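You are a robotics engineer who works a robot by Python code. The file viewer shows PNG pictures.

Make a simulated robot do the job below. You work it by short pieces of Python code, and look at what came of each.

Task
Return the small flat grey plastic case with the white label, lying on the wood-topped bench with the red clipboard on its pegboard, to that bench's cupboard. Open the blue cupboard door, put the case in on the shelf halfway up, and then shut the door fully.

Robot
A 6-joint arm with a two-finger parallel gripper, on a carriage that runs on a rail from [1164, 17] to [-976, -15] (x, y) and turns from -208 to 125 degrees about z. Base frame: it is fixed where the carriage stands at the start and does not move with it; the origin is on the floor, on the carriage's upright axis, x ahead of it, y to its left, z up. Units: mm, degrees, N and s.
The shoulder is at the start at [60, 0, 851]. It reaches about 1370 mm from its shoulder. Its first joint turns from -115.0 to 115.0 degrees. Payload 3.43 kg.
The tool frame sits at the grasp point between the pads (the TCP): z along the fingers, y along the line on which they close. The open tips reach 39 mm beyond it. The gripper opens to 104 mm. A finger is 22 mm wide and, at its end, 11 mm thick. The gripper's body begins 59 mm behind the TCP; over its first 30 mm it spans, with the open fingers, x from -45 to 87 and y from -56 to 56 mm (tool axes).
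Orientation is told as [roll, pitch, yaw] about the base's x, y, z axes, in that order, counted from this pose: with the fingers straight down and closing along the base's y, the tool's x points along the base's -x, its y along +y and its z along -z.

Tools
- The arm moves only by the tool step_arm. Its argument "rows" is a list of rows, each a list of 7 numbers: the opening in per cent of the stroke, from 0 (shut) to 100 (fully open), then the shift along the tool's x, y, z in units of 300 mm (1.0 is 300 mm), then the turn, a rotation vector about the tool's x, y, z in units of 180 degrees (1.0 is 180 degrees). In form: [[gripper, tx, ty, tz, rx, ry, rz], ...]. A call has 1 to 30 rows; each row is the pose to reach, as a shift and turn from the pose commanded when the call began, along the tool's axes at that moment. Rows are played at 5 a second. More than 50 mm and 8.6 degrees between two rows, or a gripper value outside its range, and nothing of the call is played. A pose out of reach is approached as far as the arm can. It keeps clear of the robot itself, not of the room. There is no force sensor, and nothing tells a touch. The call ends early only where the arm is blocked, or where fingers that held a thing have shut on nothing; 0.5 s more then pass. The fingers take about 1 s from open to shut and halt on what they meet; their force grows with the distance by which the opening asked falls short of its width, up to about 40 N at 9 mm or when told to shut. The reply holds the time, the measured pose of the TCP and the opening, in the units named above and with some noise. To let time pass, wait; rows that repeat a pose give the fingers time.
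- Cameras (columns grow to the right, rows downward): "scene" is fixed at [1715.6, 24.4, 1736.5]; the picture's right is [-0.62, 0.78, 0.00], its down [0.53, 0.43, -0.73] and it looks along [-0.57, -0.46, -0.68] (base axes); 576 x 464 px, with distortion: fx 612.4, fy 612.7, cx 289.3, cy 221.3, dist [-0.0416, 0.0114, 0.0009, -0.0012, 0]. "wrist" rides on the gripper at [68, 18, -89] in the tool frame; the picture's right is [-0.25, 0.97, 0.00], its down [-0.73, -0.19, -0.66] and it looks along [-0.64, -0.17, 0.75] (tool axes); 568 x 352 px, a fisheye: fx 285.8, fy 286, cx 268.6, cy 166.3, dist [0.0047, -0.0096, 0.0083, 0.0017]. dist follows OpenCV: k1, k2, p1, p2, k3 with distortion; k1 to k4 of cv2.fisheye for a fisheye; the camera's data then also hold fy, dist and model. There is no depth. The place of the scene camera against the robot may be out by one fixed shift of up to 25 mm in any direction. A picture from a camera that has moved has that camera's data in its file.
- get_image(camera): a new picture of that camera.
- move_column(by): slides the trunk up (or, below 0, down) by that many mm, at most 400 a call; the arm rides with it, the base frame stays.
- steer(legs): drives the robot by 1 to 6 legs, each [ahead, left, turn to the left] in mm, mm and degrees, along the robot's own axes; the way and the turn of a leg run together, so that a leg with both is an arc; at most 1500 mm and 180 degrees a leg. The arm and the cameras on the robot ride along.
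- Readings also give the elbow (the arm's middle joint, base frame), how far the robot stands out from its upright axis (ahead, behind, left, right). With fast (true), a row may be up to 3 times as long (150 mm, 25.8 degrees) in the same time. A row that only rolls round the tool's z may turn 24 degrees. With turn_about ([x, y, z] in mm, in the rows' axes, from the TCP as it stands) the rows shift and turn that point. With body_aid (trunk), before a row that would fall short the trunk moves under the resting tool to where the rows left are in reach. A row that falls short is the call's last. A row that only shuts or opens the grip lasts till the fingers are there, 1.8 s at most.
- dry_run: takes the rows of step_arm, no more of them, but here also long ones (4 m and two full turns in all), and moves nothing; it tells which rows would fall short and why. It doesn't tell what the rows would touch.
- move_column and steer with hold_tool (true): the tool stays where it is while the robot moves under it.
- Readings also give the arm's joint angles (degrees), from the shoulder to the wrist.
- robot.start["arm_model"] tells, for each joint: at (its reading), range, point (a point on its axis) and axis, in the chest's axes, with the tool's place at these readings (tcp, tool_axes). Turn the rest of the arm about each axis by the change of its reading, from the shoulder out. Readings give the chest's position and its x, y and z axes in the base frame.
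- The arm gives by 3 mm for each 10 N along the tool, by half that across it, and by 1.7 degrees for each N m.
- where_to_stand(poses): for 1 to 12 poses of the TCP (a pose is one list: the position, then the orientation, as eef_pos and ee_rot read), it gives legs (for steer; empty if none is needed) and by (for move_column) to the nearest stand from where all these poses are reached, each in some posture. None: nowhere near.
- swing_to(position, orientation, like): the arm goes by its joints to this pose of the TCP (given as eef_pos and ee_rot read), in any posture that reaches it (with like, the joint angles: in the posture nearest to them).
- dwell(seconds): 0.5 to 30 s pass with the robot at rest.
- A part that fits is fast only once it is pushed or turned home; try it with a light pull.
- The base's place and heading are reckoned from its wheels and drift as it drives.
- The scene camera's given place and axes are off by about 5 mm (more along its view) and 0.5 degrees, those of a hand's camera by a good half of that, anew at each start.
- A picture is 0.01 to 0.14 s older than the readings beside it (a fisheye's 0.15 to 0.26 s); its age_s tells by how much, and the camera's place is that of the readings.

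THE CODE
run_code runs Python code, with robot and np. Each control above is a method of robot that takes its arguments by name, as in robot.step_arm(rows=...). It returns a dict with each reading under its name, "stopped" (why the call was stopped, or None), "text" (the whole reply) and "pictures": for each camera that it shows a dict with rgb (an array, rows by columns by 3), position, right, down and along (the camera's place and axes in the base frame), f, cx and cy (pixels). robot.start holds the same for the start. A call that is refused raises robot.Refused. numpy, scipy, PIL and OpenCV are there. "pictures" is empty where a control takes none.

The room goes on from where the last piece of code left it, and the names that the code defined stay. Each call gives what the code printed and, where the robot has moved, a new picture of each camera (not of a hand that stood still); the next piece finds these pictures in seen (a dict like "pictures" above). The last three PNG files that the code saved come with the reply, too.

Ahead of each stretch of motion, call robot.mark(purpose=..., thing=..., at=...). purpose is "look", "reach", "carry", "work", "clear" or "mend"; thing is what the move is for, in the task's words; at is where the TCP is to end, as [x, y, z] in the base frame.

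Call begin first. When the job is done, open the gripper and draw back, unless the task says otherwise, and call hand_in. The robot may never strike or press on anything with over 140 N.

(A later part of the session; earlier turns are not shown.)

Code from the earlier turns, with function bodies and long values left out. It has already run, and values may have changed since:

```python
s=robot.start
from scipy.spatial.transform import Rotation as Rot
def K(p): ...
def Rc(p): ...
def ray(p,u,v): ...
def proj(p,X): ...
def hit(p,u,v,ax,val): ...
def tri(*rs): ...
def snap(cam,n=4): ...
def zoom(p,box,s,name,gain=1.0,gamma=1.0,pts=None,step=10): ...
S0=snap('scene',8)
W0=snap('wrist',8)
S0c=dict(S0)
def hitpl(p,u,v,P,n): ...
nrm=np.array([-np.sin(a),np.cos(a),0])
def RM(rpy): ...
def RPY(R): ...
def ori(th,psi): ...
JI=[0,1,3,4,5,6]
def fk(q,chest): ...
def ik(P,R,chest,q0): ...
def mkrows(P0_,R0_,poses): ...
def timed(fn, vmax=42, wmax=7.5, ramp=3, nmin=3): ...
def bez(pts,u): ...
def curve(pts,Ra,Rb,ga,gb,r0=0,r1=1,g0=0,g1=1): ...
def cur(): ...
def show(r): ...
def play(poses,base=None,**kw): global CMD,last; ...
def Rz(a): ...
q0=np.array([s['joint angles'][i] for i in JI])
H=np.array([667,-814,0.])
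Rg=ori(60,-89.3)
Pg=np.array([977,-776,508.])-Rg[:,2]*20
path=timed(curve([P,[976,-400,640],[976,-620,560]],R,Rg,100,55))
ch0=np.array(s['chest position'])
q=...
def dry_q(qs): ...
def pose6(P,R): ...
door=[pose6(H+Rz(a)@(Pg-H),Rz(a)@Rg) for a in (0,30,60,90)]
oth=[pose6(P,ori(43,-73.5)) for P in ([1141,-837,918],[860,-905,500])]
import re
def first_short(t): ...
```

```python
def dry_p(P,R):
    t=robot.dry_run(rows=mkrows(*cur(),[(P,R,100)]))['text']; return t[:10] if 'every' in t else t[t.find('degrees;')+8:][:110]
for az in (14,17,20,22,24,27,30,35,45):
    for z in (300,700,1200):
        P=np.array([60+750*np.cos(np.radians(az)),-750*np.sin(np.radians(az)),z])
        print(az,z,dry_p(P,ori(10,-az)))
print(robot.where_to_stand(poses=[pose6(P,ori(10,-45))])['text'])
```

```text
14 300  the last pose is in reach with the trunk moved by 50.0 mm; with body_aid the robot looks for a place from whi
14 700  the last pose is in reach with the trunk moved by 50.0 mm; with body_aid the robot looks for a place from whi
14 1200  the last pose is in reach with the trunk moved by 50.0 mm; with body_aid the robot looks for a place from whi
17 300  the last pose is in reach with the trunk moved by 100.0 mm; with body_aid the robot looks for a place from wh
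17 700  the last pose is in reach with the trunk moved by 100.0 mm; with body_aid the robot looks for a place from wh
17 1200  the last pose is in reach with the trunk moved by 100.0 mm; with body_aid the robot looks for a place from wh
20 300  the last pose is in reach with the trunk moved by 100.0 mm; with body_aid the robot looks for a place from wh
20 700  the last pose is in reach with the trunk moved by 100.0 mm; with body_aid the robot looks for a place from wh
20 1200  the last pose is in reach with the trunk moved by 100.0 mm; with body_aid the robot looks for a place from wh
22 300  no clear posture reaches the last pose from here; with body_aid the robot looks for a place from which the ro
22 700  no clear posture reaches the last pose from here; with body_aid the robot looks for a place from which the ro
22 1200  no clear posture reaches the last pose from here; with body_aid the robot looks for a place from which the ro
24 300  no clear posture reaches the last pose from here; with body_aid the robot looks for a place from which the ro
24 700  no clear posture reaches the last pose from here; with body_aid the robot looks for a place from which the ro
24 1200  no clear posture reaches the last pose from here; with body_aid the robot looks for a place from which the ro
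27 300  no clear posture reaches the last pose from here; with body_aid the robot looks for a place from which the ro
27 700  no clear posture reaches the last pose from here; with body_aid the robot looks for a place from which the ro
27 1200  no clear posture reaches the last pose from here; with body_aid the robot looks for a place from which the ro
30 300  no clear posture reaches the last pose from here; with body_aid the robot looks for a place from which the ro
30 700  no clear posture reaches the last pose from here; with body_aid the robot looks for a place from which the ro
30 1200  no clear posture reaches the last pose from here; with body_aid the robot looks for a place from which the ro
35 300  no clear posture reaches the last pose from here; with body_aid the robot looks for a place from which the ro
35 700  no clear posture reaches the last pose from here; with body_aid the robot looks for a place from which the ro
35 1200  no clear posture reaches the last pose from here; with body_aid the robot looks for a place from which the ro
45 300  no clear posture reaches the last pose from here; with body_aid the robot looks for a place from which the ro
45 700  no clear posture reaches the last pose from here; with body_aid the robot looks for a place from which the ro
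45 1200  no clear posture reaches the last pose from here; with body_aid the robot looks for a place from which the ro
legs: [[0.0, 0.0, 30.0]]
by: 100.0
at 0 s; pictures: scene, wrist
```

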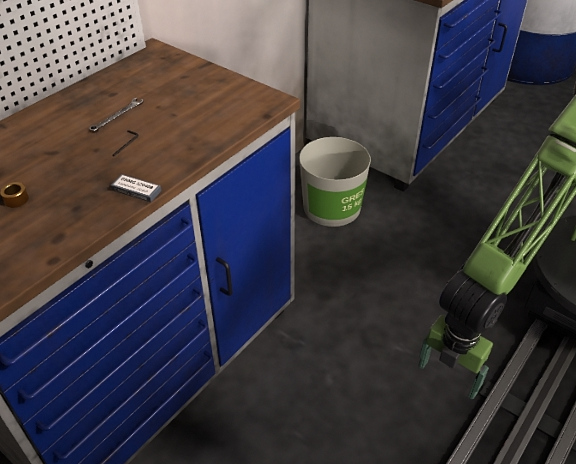

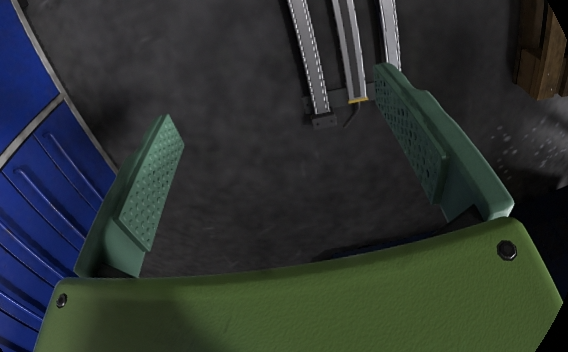

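```python
for z in (1600,1700,1800,1900): print(z,dry_p(np.array([810,0,z]),ori(10,0)))
for az in (12,13,15,16,20.5,21,21.5):
    print(az,dry_p(np.array([60+750*np.cos(np.radians(az)),-750*np.sin(np.radians(az)),700]),ori(10,-az)))
def ikw(P,R,st,q):
    c=np.array([st[0],st[0]*0.015,st[2]]);T=Rz(st[1])
    q,e=ik(T.T@(np.array(P,float)-c),T.T@R,np.zeros(3),q); return q,e,[T@p+c for p in fk(q,np.zeros(3))[2]]
Rg=ori(52,-89.3); Pg=np.array([977,-776,508.])-Rg[:,2]*20
for st in [(200,-51,951),(240,-54,951)]:
    print(st); q=np.array([-18,70,80,60,-40,-40.])
    L=[('pre',Pg-Rg[:,2]*90,Rg)]+[(a,H+Rz(a)@(Pg-H),Rz(a)@Rg) for a in (0,15,30,45,60,75,90)]+[('off',H+Rz(90)@(Pg-Rg[:,2]*55-H),Rz(90)@Rg)]
    L+=[('over',[680,-600,960],ori(55,-50)),('precase',[1120,-770,1000],ori(43,-73.5)),('case',[1141,-837,918],ori(43,-73.5)),('out',[900,-680,930],ori(43,-85)),('down',[860,-700,560],ori(43,-89)),('in',[860,-905,500],ori(43,-89))]
    for n,P_,R_ in L:
        q,e,pts=ikw(P_,R_,st,q); print(n,q.round(),round(e,1),pts[2].round(),pts[3].round(),pts[4].round())
```

```text
1600  the last pose is in reach with the trunk moved by 200.0 mm; with body_aid the robot looks for a place from wh
1700  the last pose is in reach with the trunk moved by 300.0 mm; with body_aid the robot looks for a place from wh
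1800  the last pose is in reach with the trunk moved by 400.0 mm; with body_aid the robot looks for a place from wh
1900  the last pose is in reach with the trunk moved by 500.0 mm; with body_aid the robot looks for a place from wh
12  the last pose is in reach with the trunk moved by 50.0 mm; with body_aid the robot looks for a place from whi
13  the last pose is in reach with the trunk moved by 50.0 mm; with body_aid the robot looks for a place from whi
15  the last pose is in reach with the trunk moved by 100.0 mm; with body_aid the robot looks for a place from wh
16  the last pose is in reach with the trunk moved by 100.0 mm; with body_aid the robot looks for a place from wh
20.5  the last pose is in reach with the trunk moved by 100.0 mm; with body_aid the robot looks for a place from wh
21  the last pose is in reach with the trunk moved by 100.0 mm; with body_aid the robot looks for a place from wh
21.5  no clear posture reaches the last pose from here; with body_aid the robot looks for a place from which the ro
(200, -51, 951)
pre [-18.  72.  87.  74. -43. -26.] 0.0 [ 800. -408. 1121.] [ 881. -460. 1000.] [ 974. -520.  708.]
0 [-14.  78.  78.  74. -41. -31.] 0.0 [ 787. -452. 1051.] [ 870. -514.  937.] [ 975. -591.  652.]
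15 [-16.  74.  93.  47. -43. -11.] 0.0 [ 790. -436. 1092.] [ 852. -480.  958.] [ 907. -519.  652.]
30 [-15.  73. 107.  23. -52.  -0.] 0.0 [ 782. -438. 1112.] [ 821. -466.  965.] [ 822. -467.  652.]
45 [-12.  73. 119.   5. -63.   1.] 0.0 [ 761. -466. 1113.] [ 774. -477.  959.] [ 727. -439.  652.]
60 [ -6.  74. 127. -13. -72.  -6.] 0.0 [ 714. -523. 1098.] [ 707. -516.  944.] [ 628. -436.  652.]
75 [  4.  75. 132. -32. -74. -18.] 0.0 [ 630. -598. 1082.] [ 615. -576.  930.] [ 532. -459.  652.]
90 [ 15.  75. 132. -52. -66. -28.] 0.0 [ 515. -664. 1081.] [ 504. -639.  929.] [ 444. -506.  652.]
off [ 20.  73. 136. -55. -65. -30.] 0.0 [ 461. -678. 1112.] [ 451. -649.  960.] [ 401. -507.  686.]
over [  1.  30. 137.  -2. -42.   1.] 0.0 [ 478. -351. 1522.] [ 525. -412. 1388.] [ 567. -465. 1083.]
precase [ -16.   55.   61.  135.  -37. -112.] 0.0 [ 721. -381. 1313.] [ 847. -468. 1291.] [1078. -630. 1157.]
case [ -14.   64.   49.  138.  -38. -117.] 0.0 [ 748. -430. 1213.] [ 870. -523. 1198.] [1099. -697. 1075.]
out [-14.  43. 101.  98. -31. -60.] 0.0 [ 638. -346. 1427.] [ 738. -421. 1337.] [ 887. -534. 1087.]
down [-12.  69.  99.  62. -36. -16.] 0.0 [ 747. -463. 1157.] [ 806. -512. 1023.] [ 857. -554.  717.]
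in [ -2.  79.  73.  76. -27. -43.] 0.0 [ 687. -562. 1039.] [ 760. -646.  932.] [ 857. -759.  657.]
(240, -54, 951)
pre [-20.  71.  92.  69. -44. -20.] 0.0 [ 827. -420. 1134.] [ 899. -469. 1007.] [ 974. -520.  708.]
0 [-16.  77.  83.  68. -41. -25.] 0.0 [ 813. -465. 1067.] [ 888. -523.  945.] [ 975. -591.  652.]
15 [-17.  74.  98.  42. -45.  -7.] 0.0 [ 815. -450. 1100.] [ 869. -491.  962.] [ 907. -519.  652.]
30 [-16.  72. 111.  21. -55.   2.] 0.0 [ 807. -456. 1114.] [ 837. -479.  965.] [ 822. -467.  652.]
45 [-13.  73. 122.   3. -67.   1.] 0.0 [ 783. -487. 1109.] [ 788. -492.  955.] [ 727. -439.  652.]
60 [ -6.  75. 130. -15. -76.  -8.] 0.0 [ 729. -548. 1090.] [ 716. -534.  936.] [ 628. -436.  652.]
75 [  4.  76. 134. -34. -76. -21.] 0.0 [ 634. -624. 1072.] [ 615. -594.  922.] [ 532. -459.  652.]
90 [ 16.  76. 134. -54. -66. -31.] 0.0 [ 509. -684. 1074.] [ 498. -653.  924.] [ 444. -506.  652.]
off [ 21.  73. 138. -58. -65. -33.] 0.0 [ 452. -695. 1105.] [ 443. -661.  955.] [ 401. -507.  686.]
over [  1.  30. 140.  -6. -45.   1.] 0.0 [ 493. -359. 1527.] [ 535. -419. 1391.] [ 567. -465. 1083.]
precase [ -18.   52.   68.  132.  -34. -108.] 0.0 [ 736. -381. 1343.] [ 858. -469. 1311.] [1078. -630. 1157.]
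case [ -16.   60.   58.  134.  -33. -112.] 0.0 [ 764. -432. 1251.] [ 883. -526. 1222.] [1099. -697. 1075.]
out [-15.  41. 105.  92. -30. -55.] 0.0 [ 656. -349. 1442.] [ 750. -425. 1346.] [ 887. -534. 1087.]
down [-13.  68. 103.  56. -38. -11.] 0.0 [ 771. -478. 1165.] [ 822. -523. 1026.] [ 857. -554.  717.]
in [ -3.  78.  77.  67. -27. -35.] 0.0 [ 707. -575. 1054.] [ 774. -656.  940.] [ 857. -759.  657.]
at 0 s; pictures: scene, wrist
```

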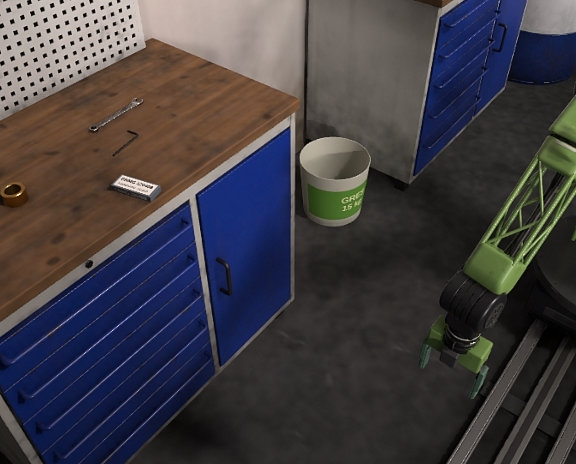

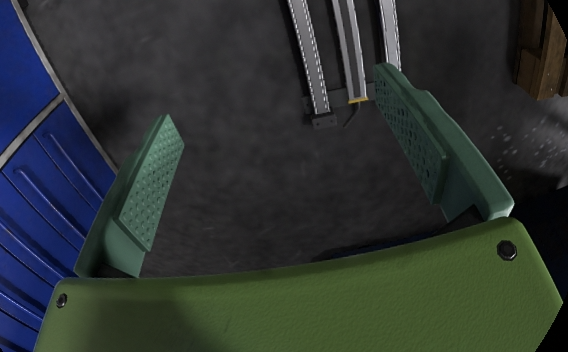

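```python
robot.mark(purpose='reach',thing='blue cupboard door (handle)',at=[999,-580,669])
last=robot.move_column(by=100,hold_tool=True); show(last)
last=robot.steer(legs=[[196,50,-27]]); show(last); print(last['text'])
```

```text
{'t': 2.2, 'eef_pos': [975.8, -153.9, 668.5], 'ee_rot': [0.0, -0.1, 0.0], 'opening': 104.0, 'joint angles': [9.6, 61.8, 0.0, 83.7, 0.0, 34.5, -9.6], 'elbow': [682.6, -104.9, 1238.3], 'chest position': [0.7, -0.1, 950.9], 'robot x, y, heading': [-1.0, -2.0, -0.1], 'stopped': None}
{'t': 4.2, 'eef_pos': [988.8, -586.4, 668.8], 'ee_rot': [0.0, 0.0, -27.6], 'opening': 104.0, 'joint angles': [9.6, 61.8, 0.0, 83.7, 0.0, 34.5, -9.6], 'elbow': [751.5, -406.5, 1236.2], 'chest position': [196.7, 2.0, 951.0], 'robot x, y, heading': [195.5, 1.3, -27.5], 'stopped': None}
t: 4.2
eef_pos: [988.8, -586.4, 668.8]
ee_rot: [0.0, 0.0, -27.6]
opening: 104.0
joint angles: [9.6, 61.8, 0.0, 83.7, 0.0, 34.5, -9.6]
elbow: [751.5, -406.5, 1236.2]
trunk travel left (down, up): [-566.0, 424.0]
robot x, y, heading: [195.5, 1.3, -27.5]
stands out: [1117.0, 1297.0, 689.0, 787.0]
chest position: [196.7, 2.0, 951.0]
chest axes: [[0.8862, -0.4634, 0.0], [0.4634, 0.8862, 0.0], [0.0, -0.0001, 1.0]]
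at 4 s; pictures: scene, wrist
```

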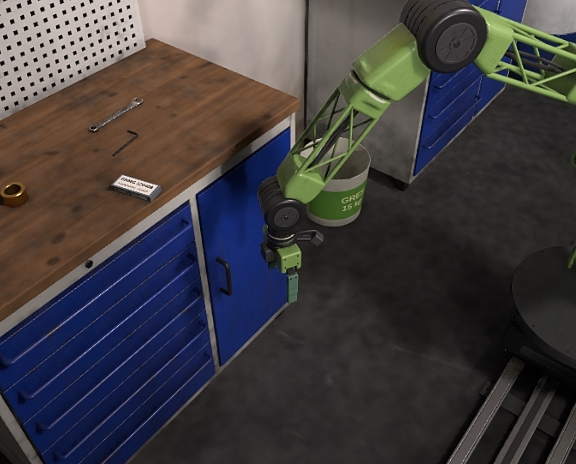

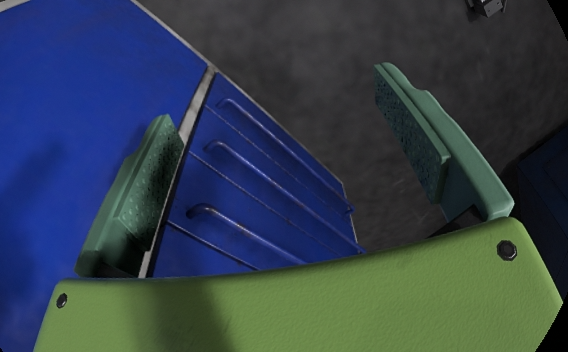

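```python
W1=snap('wrist',4); S1=snap('scene',4); L1=last
print(tri(ray(S0c,220.5,366.5),ray(W1,208,66)), proj(W1,[[977,-776,568],[977,-776,448]]))
robot.mark(purpose='reach',thing='blue cupboard door (handle)',at=[989,-586,669])
last=robot.steer(legs=[[0,0,-23.5]],hold_tool=True); show(last); print(last['chest axes'])
zoom(S1,(240,190,340,320),9,'a.png',gamma=.6)
```

```text
(array([1018.55455554, -805.70786712,  124.00109992]), [0.4753059425588973, 0.47530594255877556]) [[123.71016028 184.22789253]
 [156.94248084 120.68698872]]
{'t': 8.1, 'eef_pos': [991.2, -581.9, 669.1], 'ee_rot': [0.3, 0.0, -27.5], 'opening': 104.0, 'joint angles': [-15.4, 61.9, 0.0, 83.5, 0.5, 34.7, -8.4], 'elbow': [748.4, -408.8, 1236.0], 'chest position': [196.8, 2.1, 951.0], 'robot x, y, heading': [192.3, 4.2, -51.0], 'stopped': None}
[[0.6313, -0.7755, -0.0001], [0.7755, 0.6313, 0.0], [0.0001, 0.0, 1.0]]
at 8 s; pictures: scene, wrist, a.png
```

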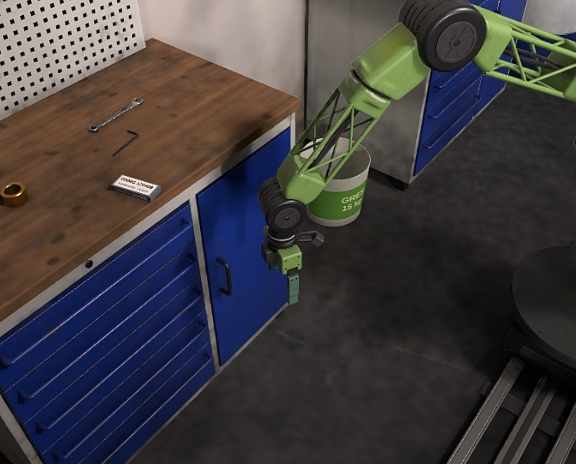

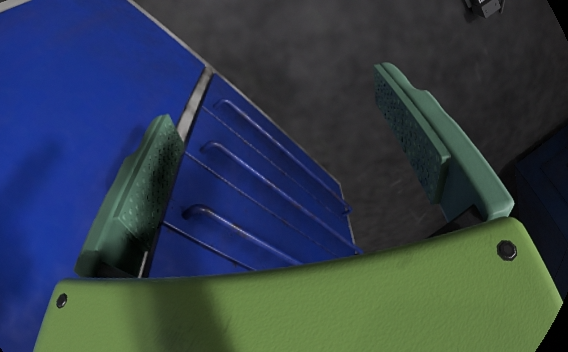

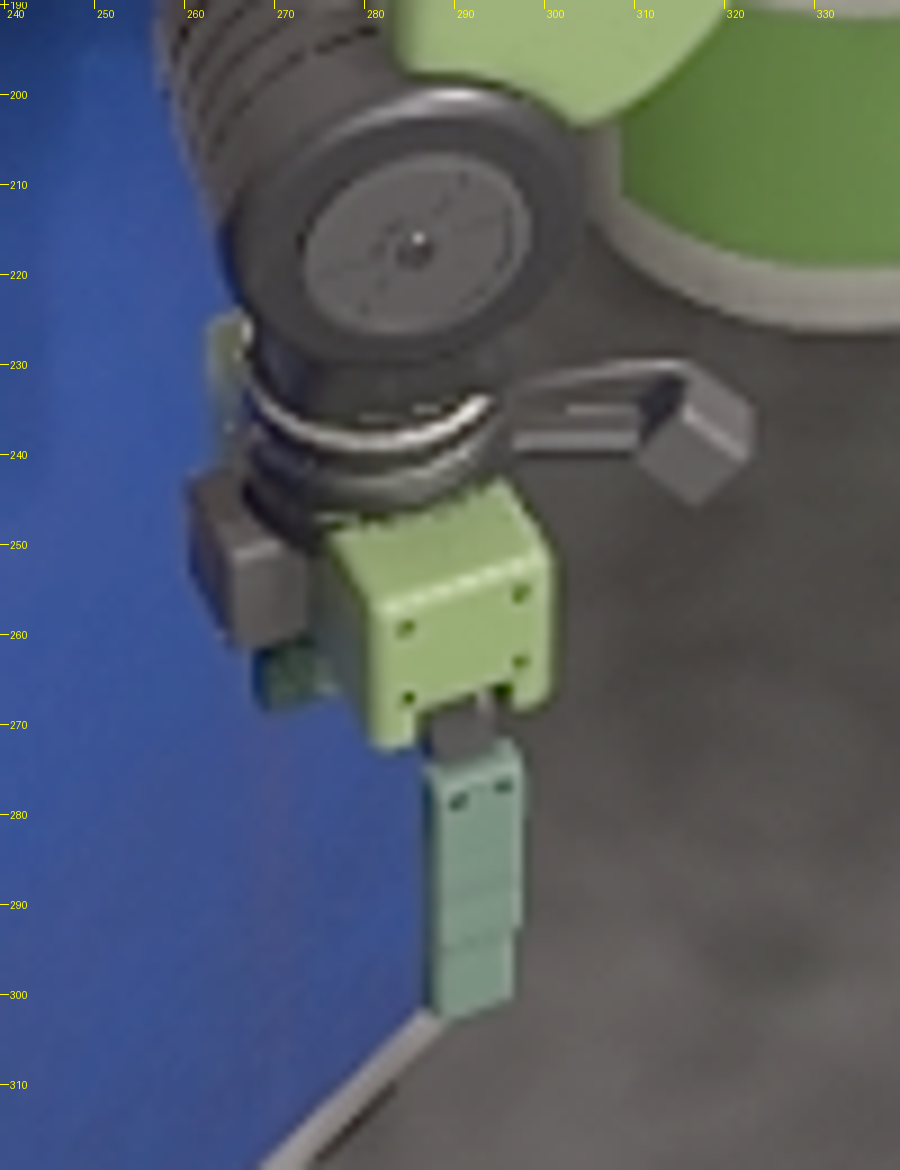

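```python
W2=snap('wrist',4)
CH=np.array(last['chest position']); CT=np.array(last['chest axes']).T
def qnow(): return np.array([last['joint angles'][i] for i in JI])
def fkw(q):
    p,r,pts=fk(q,np.zeros(3)); return CT@p+CH,CT@r,[CT@x+CH for x in pts]
def ikc(P,R,q): return ik(CT.T@(np.array(P,float)-CH),CT.T@R,np.zeros(3),q)
print(fkw(qnow())[0])
Ppre=Pg+np.array([0,75,15])
qp,e=ikc(Ppre,Rg,[-18,72,87,74,-43,-26]); print(qp,e)
pth=np.array([fkw(qnow()*(1-u)+qp*u)[0] for u in np.linspace(0,1,9)]); print(pth.round())
assert pth[:,1].min()>-700
robot.mark(purpose='reach',thing='blue cupboard door (handle)',at=Ppre.round().tolist())
last=robot.swing_to(position=Ppre.tolist(),orientation=RPY(Rg).tolist(),like=[*map(float,qp[:2]),0.,*map(float,qp[2:])]); show(last)
CMD=(Ppre,Rg)
W3=snap('wrist',6); S3=snap('scene',4)
zoom(W3,(120,0,440,300),4,'a.png',gamma=.6,pts=proj(W3,[[977,-776,568],[977,-776,448],[977,-810,568],[977,-810,448]]),step=20)
```

```text
[ 992.48195817 -582.6897894   668.20586138]
[-18.32750168  75.00047304  85.24931056  73.25713784 -43.50291786
 -24.24136631] 3.410605131648481e-13
[[ 992. -583.  668.]
 [1026. -582.  643.]
 [1052. -589.  623.]
 [1069. -603.  605.]
 [1075. -623.  589.]
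 [1067. -643.  574.]
 [1048. -663.  560.]
 [1017. -678.  547.]
 [ 977. -685.  535.]]
{'t': 11.5, 'eef_pos': [975.5, -685.7, 536.2], 'ee_rot': [0.2, -52.1, -89.5], 'opening': 104.0, 'joint angles': [-18.3, 75.0, 0.0, 85.2, 73.2, -43.5, -24.1], 'elbow': [803.3, -409.3, 1083.7], 'chest position': [196.7, 2.1, 951.0], 'robot x, y, heading': [192.3, 4.2, -51.0], 'stopped': None}
at 12 s; pictures: scene, wrist, a.png
```

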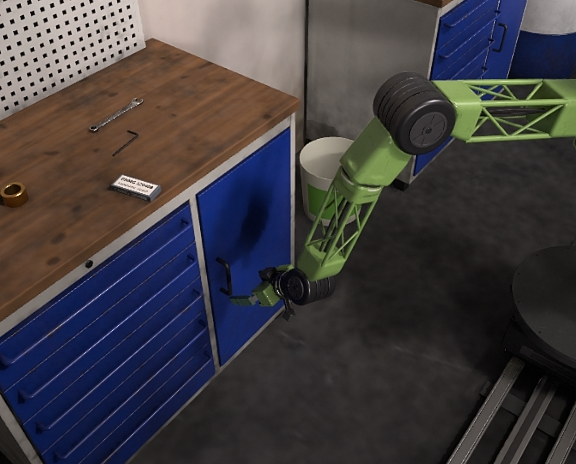

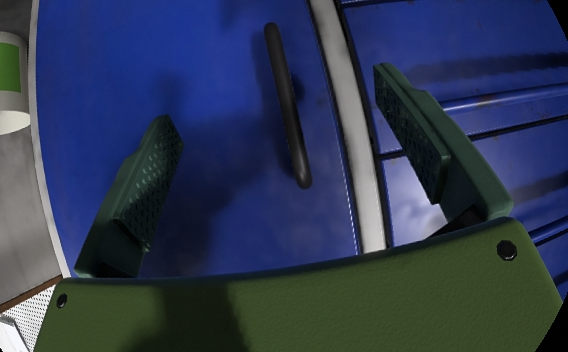

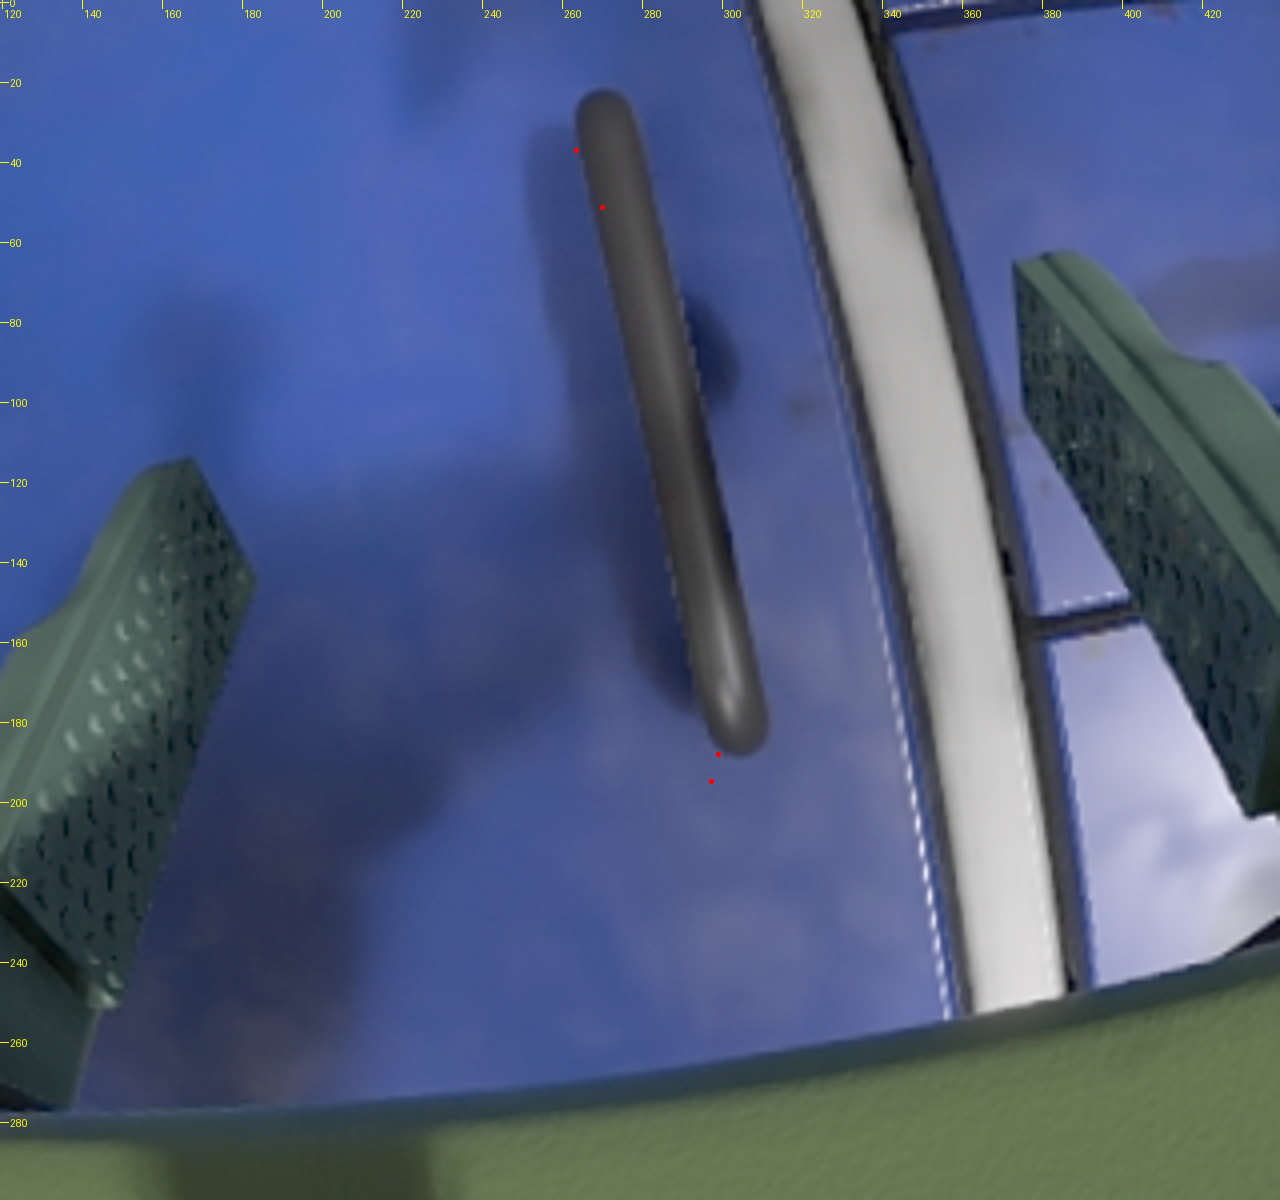

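```python
L3=last
def tipcorners(r,y):
    P=np.array(r['eef_pos']);R=RM(r['ee_rot']); return [P+R@np.array([x,y,39]) for x in (-11,11)]
zoom(S3,(205,245,305,330),11,'a.png',gamma=.5,pts=proj(S0c,tipcorners(L3,60)+tipcorners(L3,-52)+[W3['position']]))
print(proj(S0c,tipcorners(L1,60)+tipcorners(L1,-52)+[W1['position']]))
zoom(W1,(130,40,280,260),6,'b.png',gamma=.6)
zoom(W3,(0,0,120,352),4,'c.png',gamma=.8)
```

```text
[[286.2370421  305.9998113 ]
 [294.97274689 302.99824466]
 [267.78754719 272.84110261]
 [276.16679727 270.13403265]
 [310.95154011 245.07029486]]
at 12 s; pictures: a.png, b.png, c.png
```

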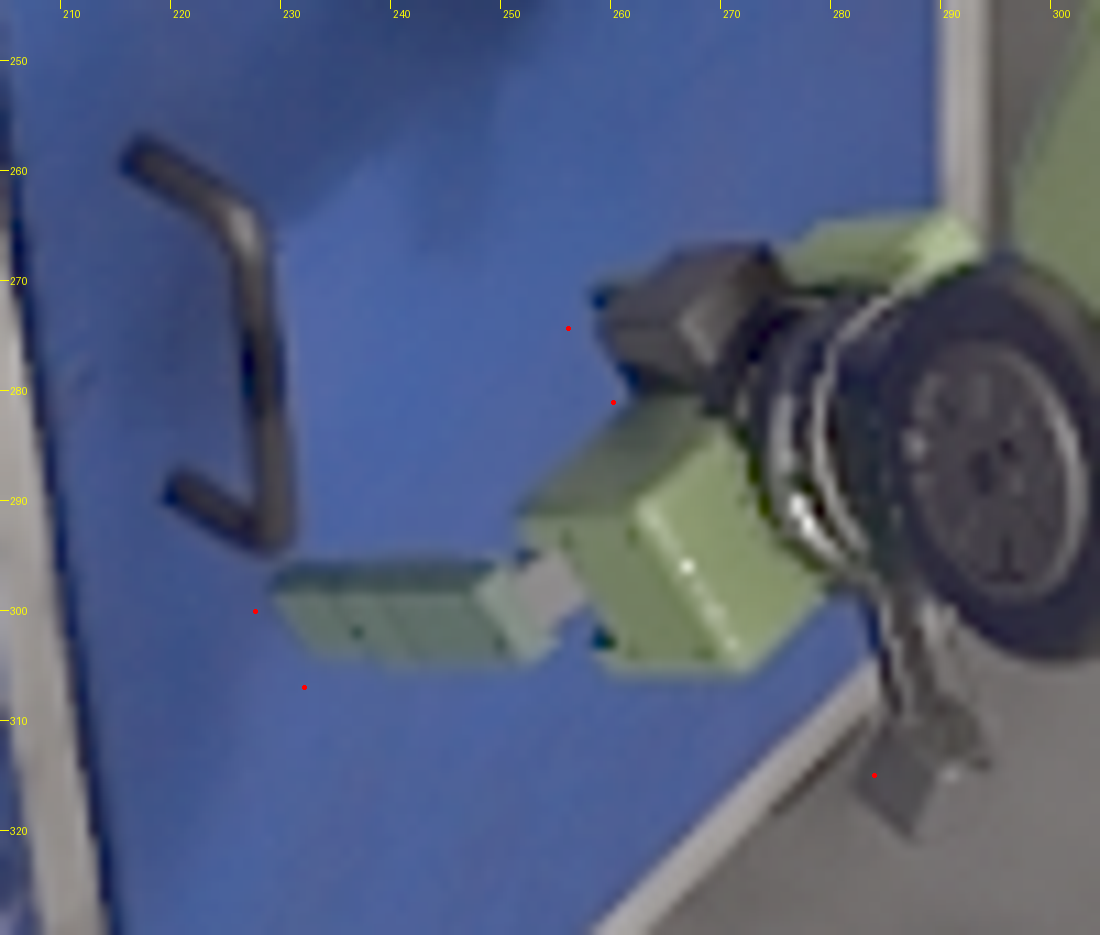

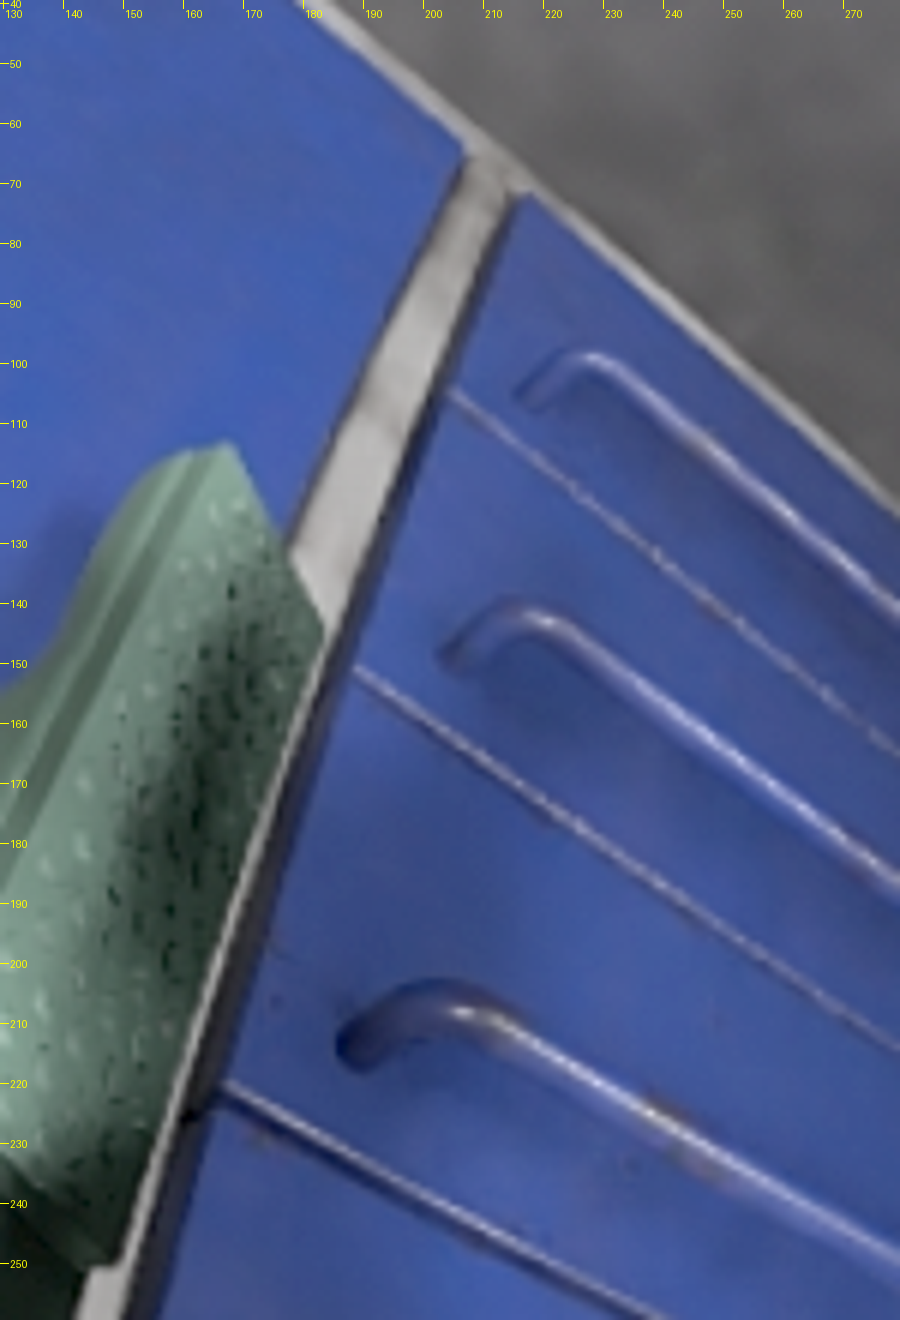

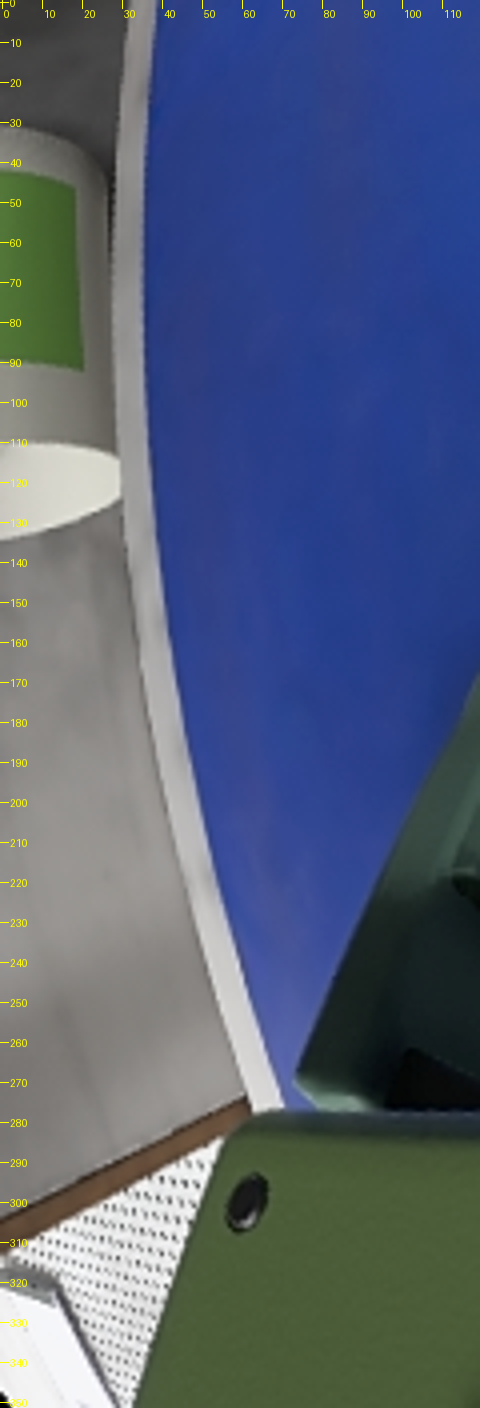

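```python
obs=list(zip(tipcorners(L3,60),[(229,298.6),(233.5,305)]))+list(zip(tipcorners(L1,60),[(288,302.5),(296.6,300.3)]))
es=[]
for X,uv in obs:
    o,d=ray(S0,*uv); es.append((X-o)-d*((X-o)@d))
print(np.round(es,1)); SC=dict(S0); SC['position']=S0['position']+np.mean(es,0)
print('finger corners in wrist',proj(W3,tipcorners(L3,52)+tipcorners(L3,-52)))
print('h top',tri(ray(SC,226.6,264.3),ray(W3,303.6,180.7)))
print('h bot',tri(ray(SC,229.5,293.5),ray(W3,270.3,28.5)))
print('dr4',tri(ray(SC,204.5,309),ray(W3,342,4),ray(W1,188.5,150.5)),tri(ray(W3,342,4),ray(W1,188.5,150.5)))
print('dr3',tri(ray(SC,199.3,275.8),ray(W3,380,152.5),ray(W1,166.3,219.5)),tri(ray(W3,380,152.5),ray(W1,166.3,219.5)))
print('LL',tri(ray(SC,220.5,366.5),ray(W1,207,64)))
def tri2(*rs):
    rr=[(o*[1,1,0],d*[1,1,0]/np.linalg.norm(d[:2])) for o,d in rs]; return tri(*rr)[0][:2].round(1)
print('hinge edge',[tri2(ray(SC,289.7,v),ray(W3,*uv)) for v,uv in [(250,(35.3,80)),(200,(43.5,170)),(160,(57,240))]])
print('free edge',[tri2(ray(SC,*a),ray(W3,*b)) for a,b in [((197.8,196.5),(355.5,250)),((209.5,280),(339,150))]])
print('bar',[tri2(ray(SC,*a),ray(W3,*b)) for a,b in [((228.2,279),(286.5,100)),((227.3,270),(297.5,150))]])
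print('bench corner',tri(ray(SC,299,107),ray(W3,61,273.5)))
```

```text
[[ 10.4   2.3  -7.4]
 [ 11.4   2.8  -8.1]
 [ 13.3   3.5 -10.3]
 [ 12.    2.8  -9.3]]
finger corners in wrist [[368.70866797 105.81328016]
 [365.40340509  67.71210552]
 [185.19587952 145.79175771]
 [168.77354538 114.34849439]]
h top (array([ 981.67044267, -779.86388903,  560.08811778]), [1.821809025444371, 1.8218090254445847])
h bot (array([ 981.44455517, -779.96877803,  441.96275071]), [2.358221027846497, 2.358221027846615])
dr4 (array([1049.12982058, -810.06182278,  417.11946843]), [2.476329456939815, 1.0608187868030803, 1.522755995127341]) (array([1049.25335324, -808.13665893,  417.14305646]), [0.19319342200917183, 0.19319342200933287])
dr3 (array([1049.36348035, -811.14082875,  552.15000655]), [1.7525528671979498, 0.630748246133934, 1.4823216054286625]) (array([1049.23819125, -808.99573117,  551.93063427]), [0.2583065616788548, 0.25830656167883076])
LL (array([1016.29284433, -813.92099862,  102.27371651]), [1.6684251626861994, 1.6684251626863684])
hinge edge [array([ 763. , -743.3]), array([ 759.2, -746.5]), array([ 795.5, -717.5])]
free edge [array([1015.9, -815.3]), array([1016. , -813.1])]
bar [array([ 983.3, -775.9]), array([ 983.5, -775.5])]
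bench corner (array([ 432.30210032, -967.99054263,  691.01324581]), [2.1970180601053872, 2.1970180601054463])
at 12 s; pictures: none, as the robot has not moved
```

```python
P0=np.array([1016,-812.5,0.])
for n,uv in dict(TL=(197.8,196.5),TR=(289.5,128),BR=(290,298.5),BL=(220.5,366.5),h1=(217,258.5),h2=(221,289)).items():
    print(n,hitpl(SC,*uv,P0,nrm).round(1))
print([hitpl(W3,*uv,P0,nrm).round(1) for uv in [(35.3,80),(43.5,170),(57,240)]])
BAR=np.array([982.3,-776.5,504.]); Pg=BAR-Rg[:,2]*17
P,R=cur()
path=timed(curve([P,Pg+[0,35,2],Pg],R,Rg,100,35,g1=.7),vmax=22,ramp=2)+[(Pg,Rg,0)]
robot.mark(purpose='reach',thing='blue cupboard door (handle)',at=Pg.round().tolist())
play(path); print(Pg,len(path))
W4=snap('wrist',3); S4=snap('scene',4)
zoom(S4,(195,235,305,330),9,'a.png',gamma=.5)
```

```text
TL [1018.3 -812.5  801.1]
TR [ 672.3 -816.7  805.3]
BR [ 669.2 -816.7  104.5]
BL [1019.1 -812.5  108.7]
h1 [ 981.2 -812.9  561.8]
h2 [ 979.6 -812.9  438.5]
[array([ 663.8, -816.8,  367.3]), array([ 664.5, -816.8,  492.2]), array([ 659.9, -816.9,  584.9])]
{'t': 14.0, 'eef_pos': [985.0, -762.9, 513.1], 'ee_rot': [0.2, -52.0, -89.4], 'opening': 11.6, 'joint angles': [-14.5, 78.8, 0.0, 75.3, 76.0, -40.4, -32.5], 'elbow': [786.3, -450.3, 1041.7], 'chest position': [196.8, 2.1, 951.0], 'robot x, y, heading': [192.3, 4.2, -50.9], 'stopped': None}
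[ 982.13633882 -763.10481695  514.46624508] 7
at 14 s; pictures: scene, wrist, a.png
```

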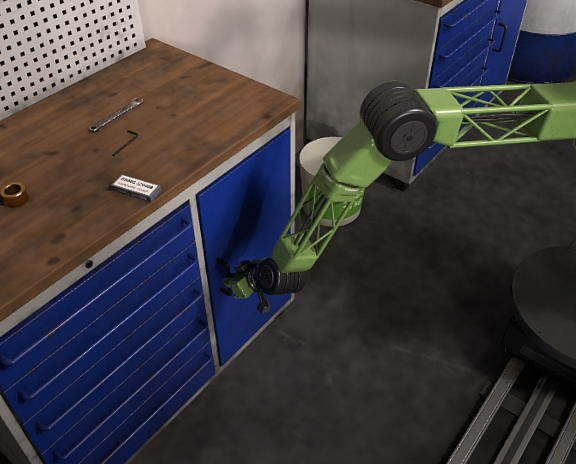

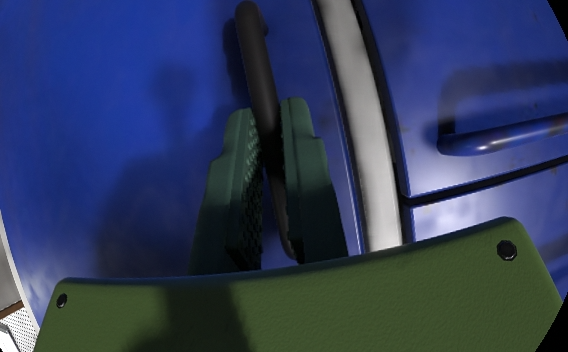

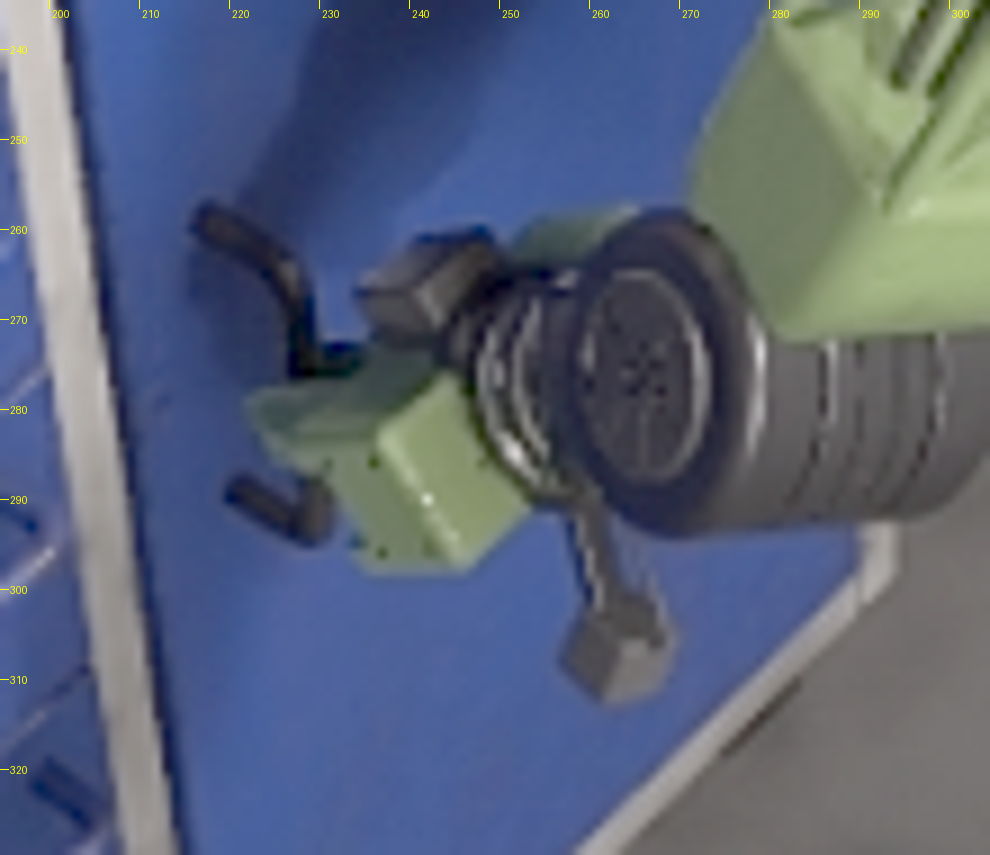

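```python
def meas(n=6):
    rs=[robot.get_image(camera='scene') for i in range(n)]
    return np.mean([r['eef_pos'] for r in rs],0),Rot.from_matrix([RM(r['ee_rot']) for r in rs]).mean().as_matrix()
row=mkrows(P,R,path)[-1]
CMD=(Ppre+Rg@np.array(row[1:4])*300,Rg@Rot.from_rotvec(np.array(row[4:])*np.pi).as_matrix())
Pm,Rm=meas(); print(CMD[0],RPY(CMD[1]),Pm,RPY(Rm))
Pg=Pm.copy(); H=np.array([670,-818,0.])
def arc(a0,a1,H,Pg,g=0): return lambda u:(H+Rz(a0+(a1-a0)*u)@(Pg-H),Rz(a0+(a1-a0)*u)@Rg,g)
print(robot.dry_run(rows=mkrows(*CMD,timed(arc(0,92,H,Pg),vmax=25)))['text'])
path=timed(arc(0,35,H,Pg),vmax=22,ramp=3)
robot.mark(purpose='work',thing='blue cupboard door (open it)',at=path[-1][0].round().tolist())
play(path,base=CMD)
Pm,Rm=meas(); print(len(path),'dev (radial,tangent,z)',Rz(-35)@(Pm-CMD[0]),RPY(Rm)-RPY(CMD[1]))
W5=snap('wrist',3); S5=snap('scene',4)
zoom(S5,(170,90,370,400),4,'a.png',gamma=.5)
```

```text
Traceback (most recent call last):
  File "code17", line 7, in <module>
    Pm,Rm=meas(); print(CMD[0],RPY(CMD[1]),Pm,RPY(Rm))
          ~~~~^^
  File "code17", line 4, in meas
    return np.mean([r['eef_pos'] for r in rs],0),Rot.from_matrix([RM(r['ee_rot']) for r in rs]).mean().as_matrix()
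                    ~^^^^^^^^^^^
KeyError: 'eef_pos'
at 14 s; pictures: none, as the robot has not moved
```

```python
Ts=[(RM(r['ee_rot']).T@(w['position']-np.array(r['eef_pos'])),RM(r['ee_rot']).T@Rc(w)) for r,w in [(s,W0),(L1,W1),(L3,W3),(last,W4)]]
print([t[0].round(1) for t in Ts]); print([robot.get_image(camera='wrist')['pictures']['wrist']['position'] for i in range(3)])
Tc=np.mean([t[0] for t in Ts],0); Rtc=Rot.from_matrix([t[1] for t in Ts]).mean().as_matrix()
def meas():
    w=snap('wrist',2); R=Rot.from_matrix(Rc(w)).as_matrix()@Rtc.T; return w['position']-R@Tc,R
Pm,Rm=meas(); print(CMD[0],RPY(CMD[1]),Pm,RPY(Rm))
assert np.linalg.norm(Pm-CMD[0])<4
Pg=Pm.copy(); H=np.array([670,-818,0.])
def arc(a0,a1,H,Pg,g=0): return lambda u:(H+Rz(a0+(a1-a0)*u)@(Pg-H),Rz(a0+(a1-a0)*u)@Rg,g)
print(robot.dry_run(rows=mkrows(*CMD,timed(arc(0,92,H,Pg),vmax=25)))['text'])
path=timed(arc(0,35,H,Pg),vmax=22,ramp=3)
robot.mark(purpose='work',thing='blue cupboard door (open it)',at=path[-1][0].round().tolist())
play(path,base=CMD)
Pm,Rm=meas(); print(len(path),'dev (radial,tangent,z)',Rz(-35)@(Pm-CMD[0]),RPY(Rm)-RPY(CMD[1]))
W5=snap('wrist',3); S5=snap('scene',4)
zoom(S5,(170,90,370,400),4,'a.png',gamma=.5)
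```

```text
[array([ 67.3,  16.4, -87.6]), array([ 68.3,  17.6, -88.3]), array([ 69.1,  18.8, -89. ]), array([ 68. ,  16.1, -88.6])]
[array([ 999.6, -651. ,  514.1]), array([ 999.6, -651. ,  514.1]), array([ 999.6, -651. ,  514.1])]
[ 983.45370393 -762.60330698  513.43178456] [ -0.19898665 -51.89957236 -89.10101335] [ 983.76902606 -762.83404804  513.18819673] [ 1.85743216e-02 -5.18844758e+01 -8.93091069e+01]
every row is in reach
{'t': 16.7, 'eef_pos': [896.3, -593.0, 513.4], 'ee_rot': [0.1, -52.2, -54.2], 'opening': 11.6, 'joint angles': [-14.7, 73.2, 0.0, 109.6, 17.3, -55.0, 1.2], 'elbow': [775.3, -441.7, 1106.6], 'chest position': [196.8, 2.1, 951.1], 'robot x, y, heading': [192.3, 4.2, -50.9], 'stopped': None}
12 dev (radial,tangent,z) [ 1.31885275 -0.51090572 -0.5522219 ] [ 0.16289996 -0.48698504 -0.02285476]
at 17 s; pictures: scene, wrist, a.png
```

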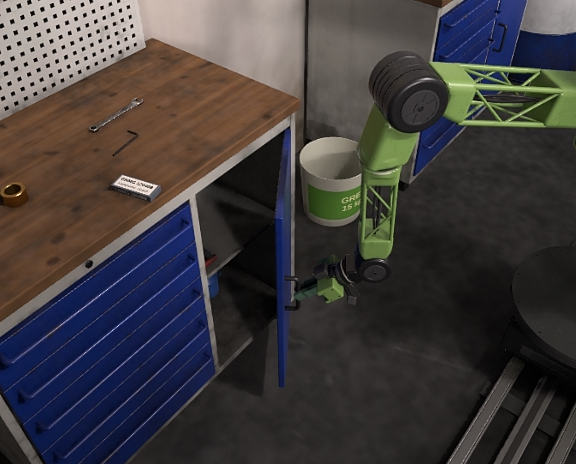

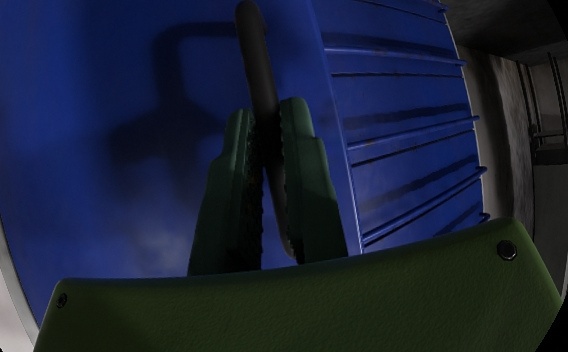

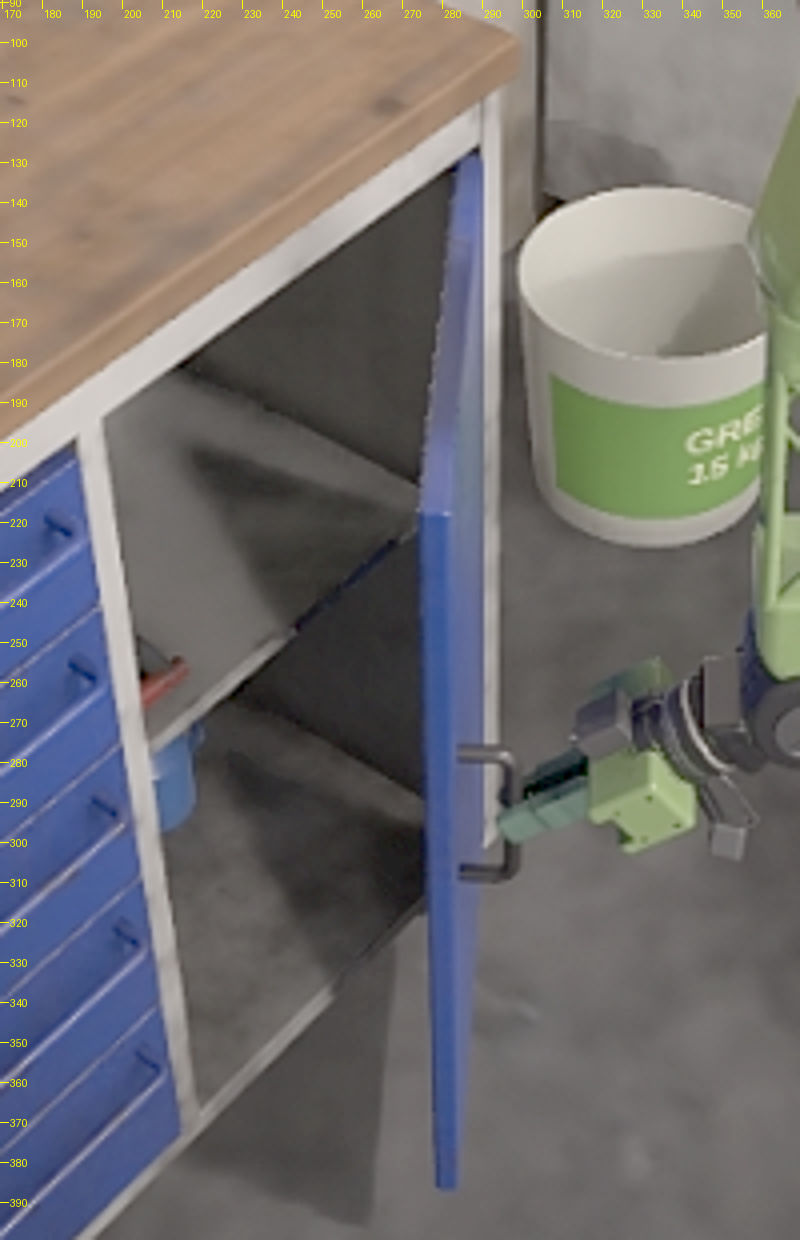

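```python
H2=np.array([670,-816,0.])
def arcb(a0,a1,Ha,Hb,Pg,g=0): return lambda u:arc(a0,a1,Ha+(Hb-Ha)*min(1,2*u),Pg,g)(u)
path=timed(arcb(35,88,H,H2,Pg),vmax=25,ramp=3)
robot.mark(purpose='work',thing='blue cupboard door (open it)',at=path[-1][0].round().tolist())
play(path,base=CMD); H=H2
Pm,Rm=meas(); print(len(path),'dev (radial,tangent,z)',Rz(-88)@(Pm-CMD[0]),Rz(-88)@(cur()[0]-CMD[0]),RPY(Rm)-RPY(CMD[1]))
W6=snap('wrist',3); S6=snap('scene',4); OPEN=CMD
zoom(S6,(170,90,420,400),4,'a.png',gamma=.5)
zoom(S0,(100,165,170,210),18,'b.png',gamma=.8,step=5)
```

```text
{'t': 20.1, 'eef_pos': [628.7, -501.9, 514.3], 'ee_rot': [-0.3, -52.4, -0.9], 'opening': 11.6, 'joint angles': [12.8, 76.0, 0.0, 131.8, -49.1, -68.3, -26.6], 'elbow': [534.6, -652.7, 1069.8], 'chest position': [196.7, 2.1, 951.1], 'robot x, y, heading': [192.3, 4.2, -50.9], 'stopped': None}
15 dev (radial,tangent,z) [-1.60643311 -0.91314328  0.79938964] [-1.3017165  -0.92917889  1.11180327] [-0.37831774 -0.41079809  0.47008092]
at 20 s; pictures: scene, wrist, a.png, b.png
```

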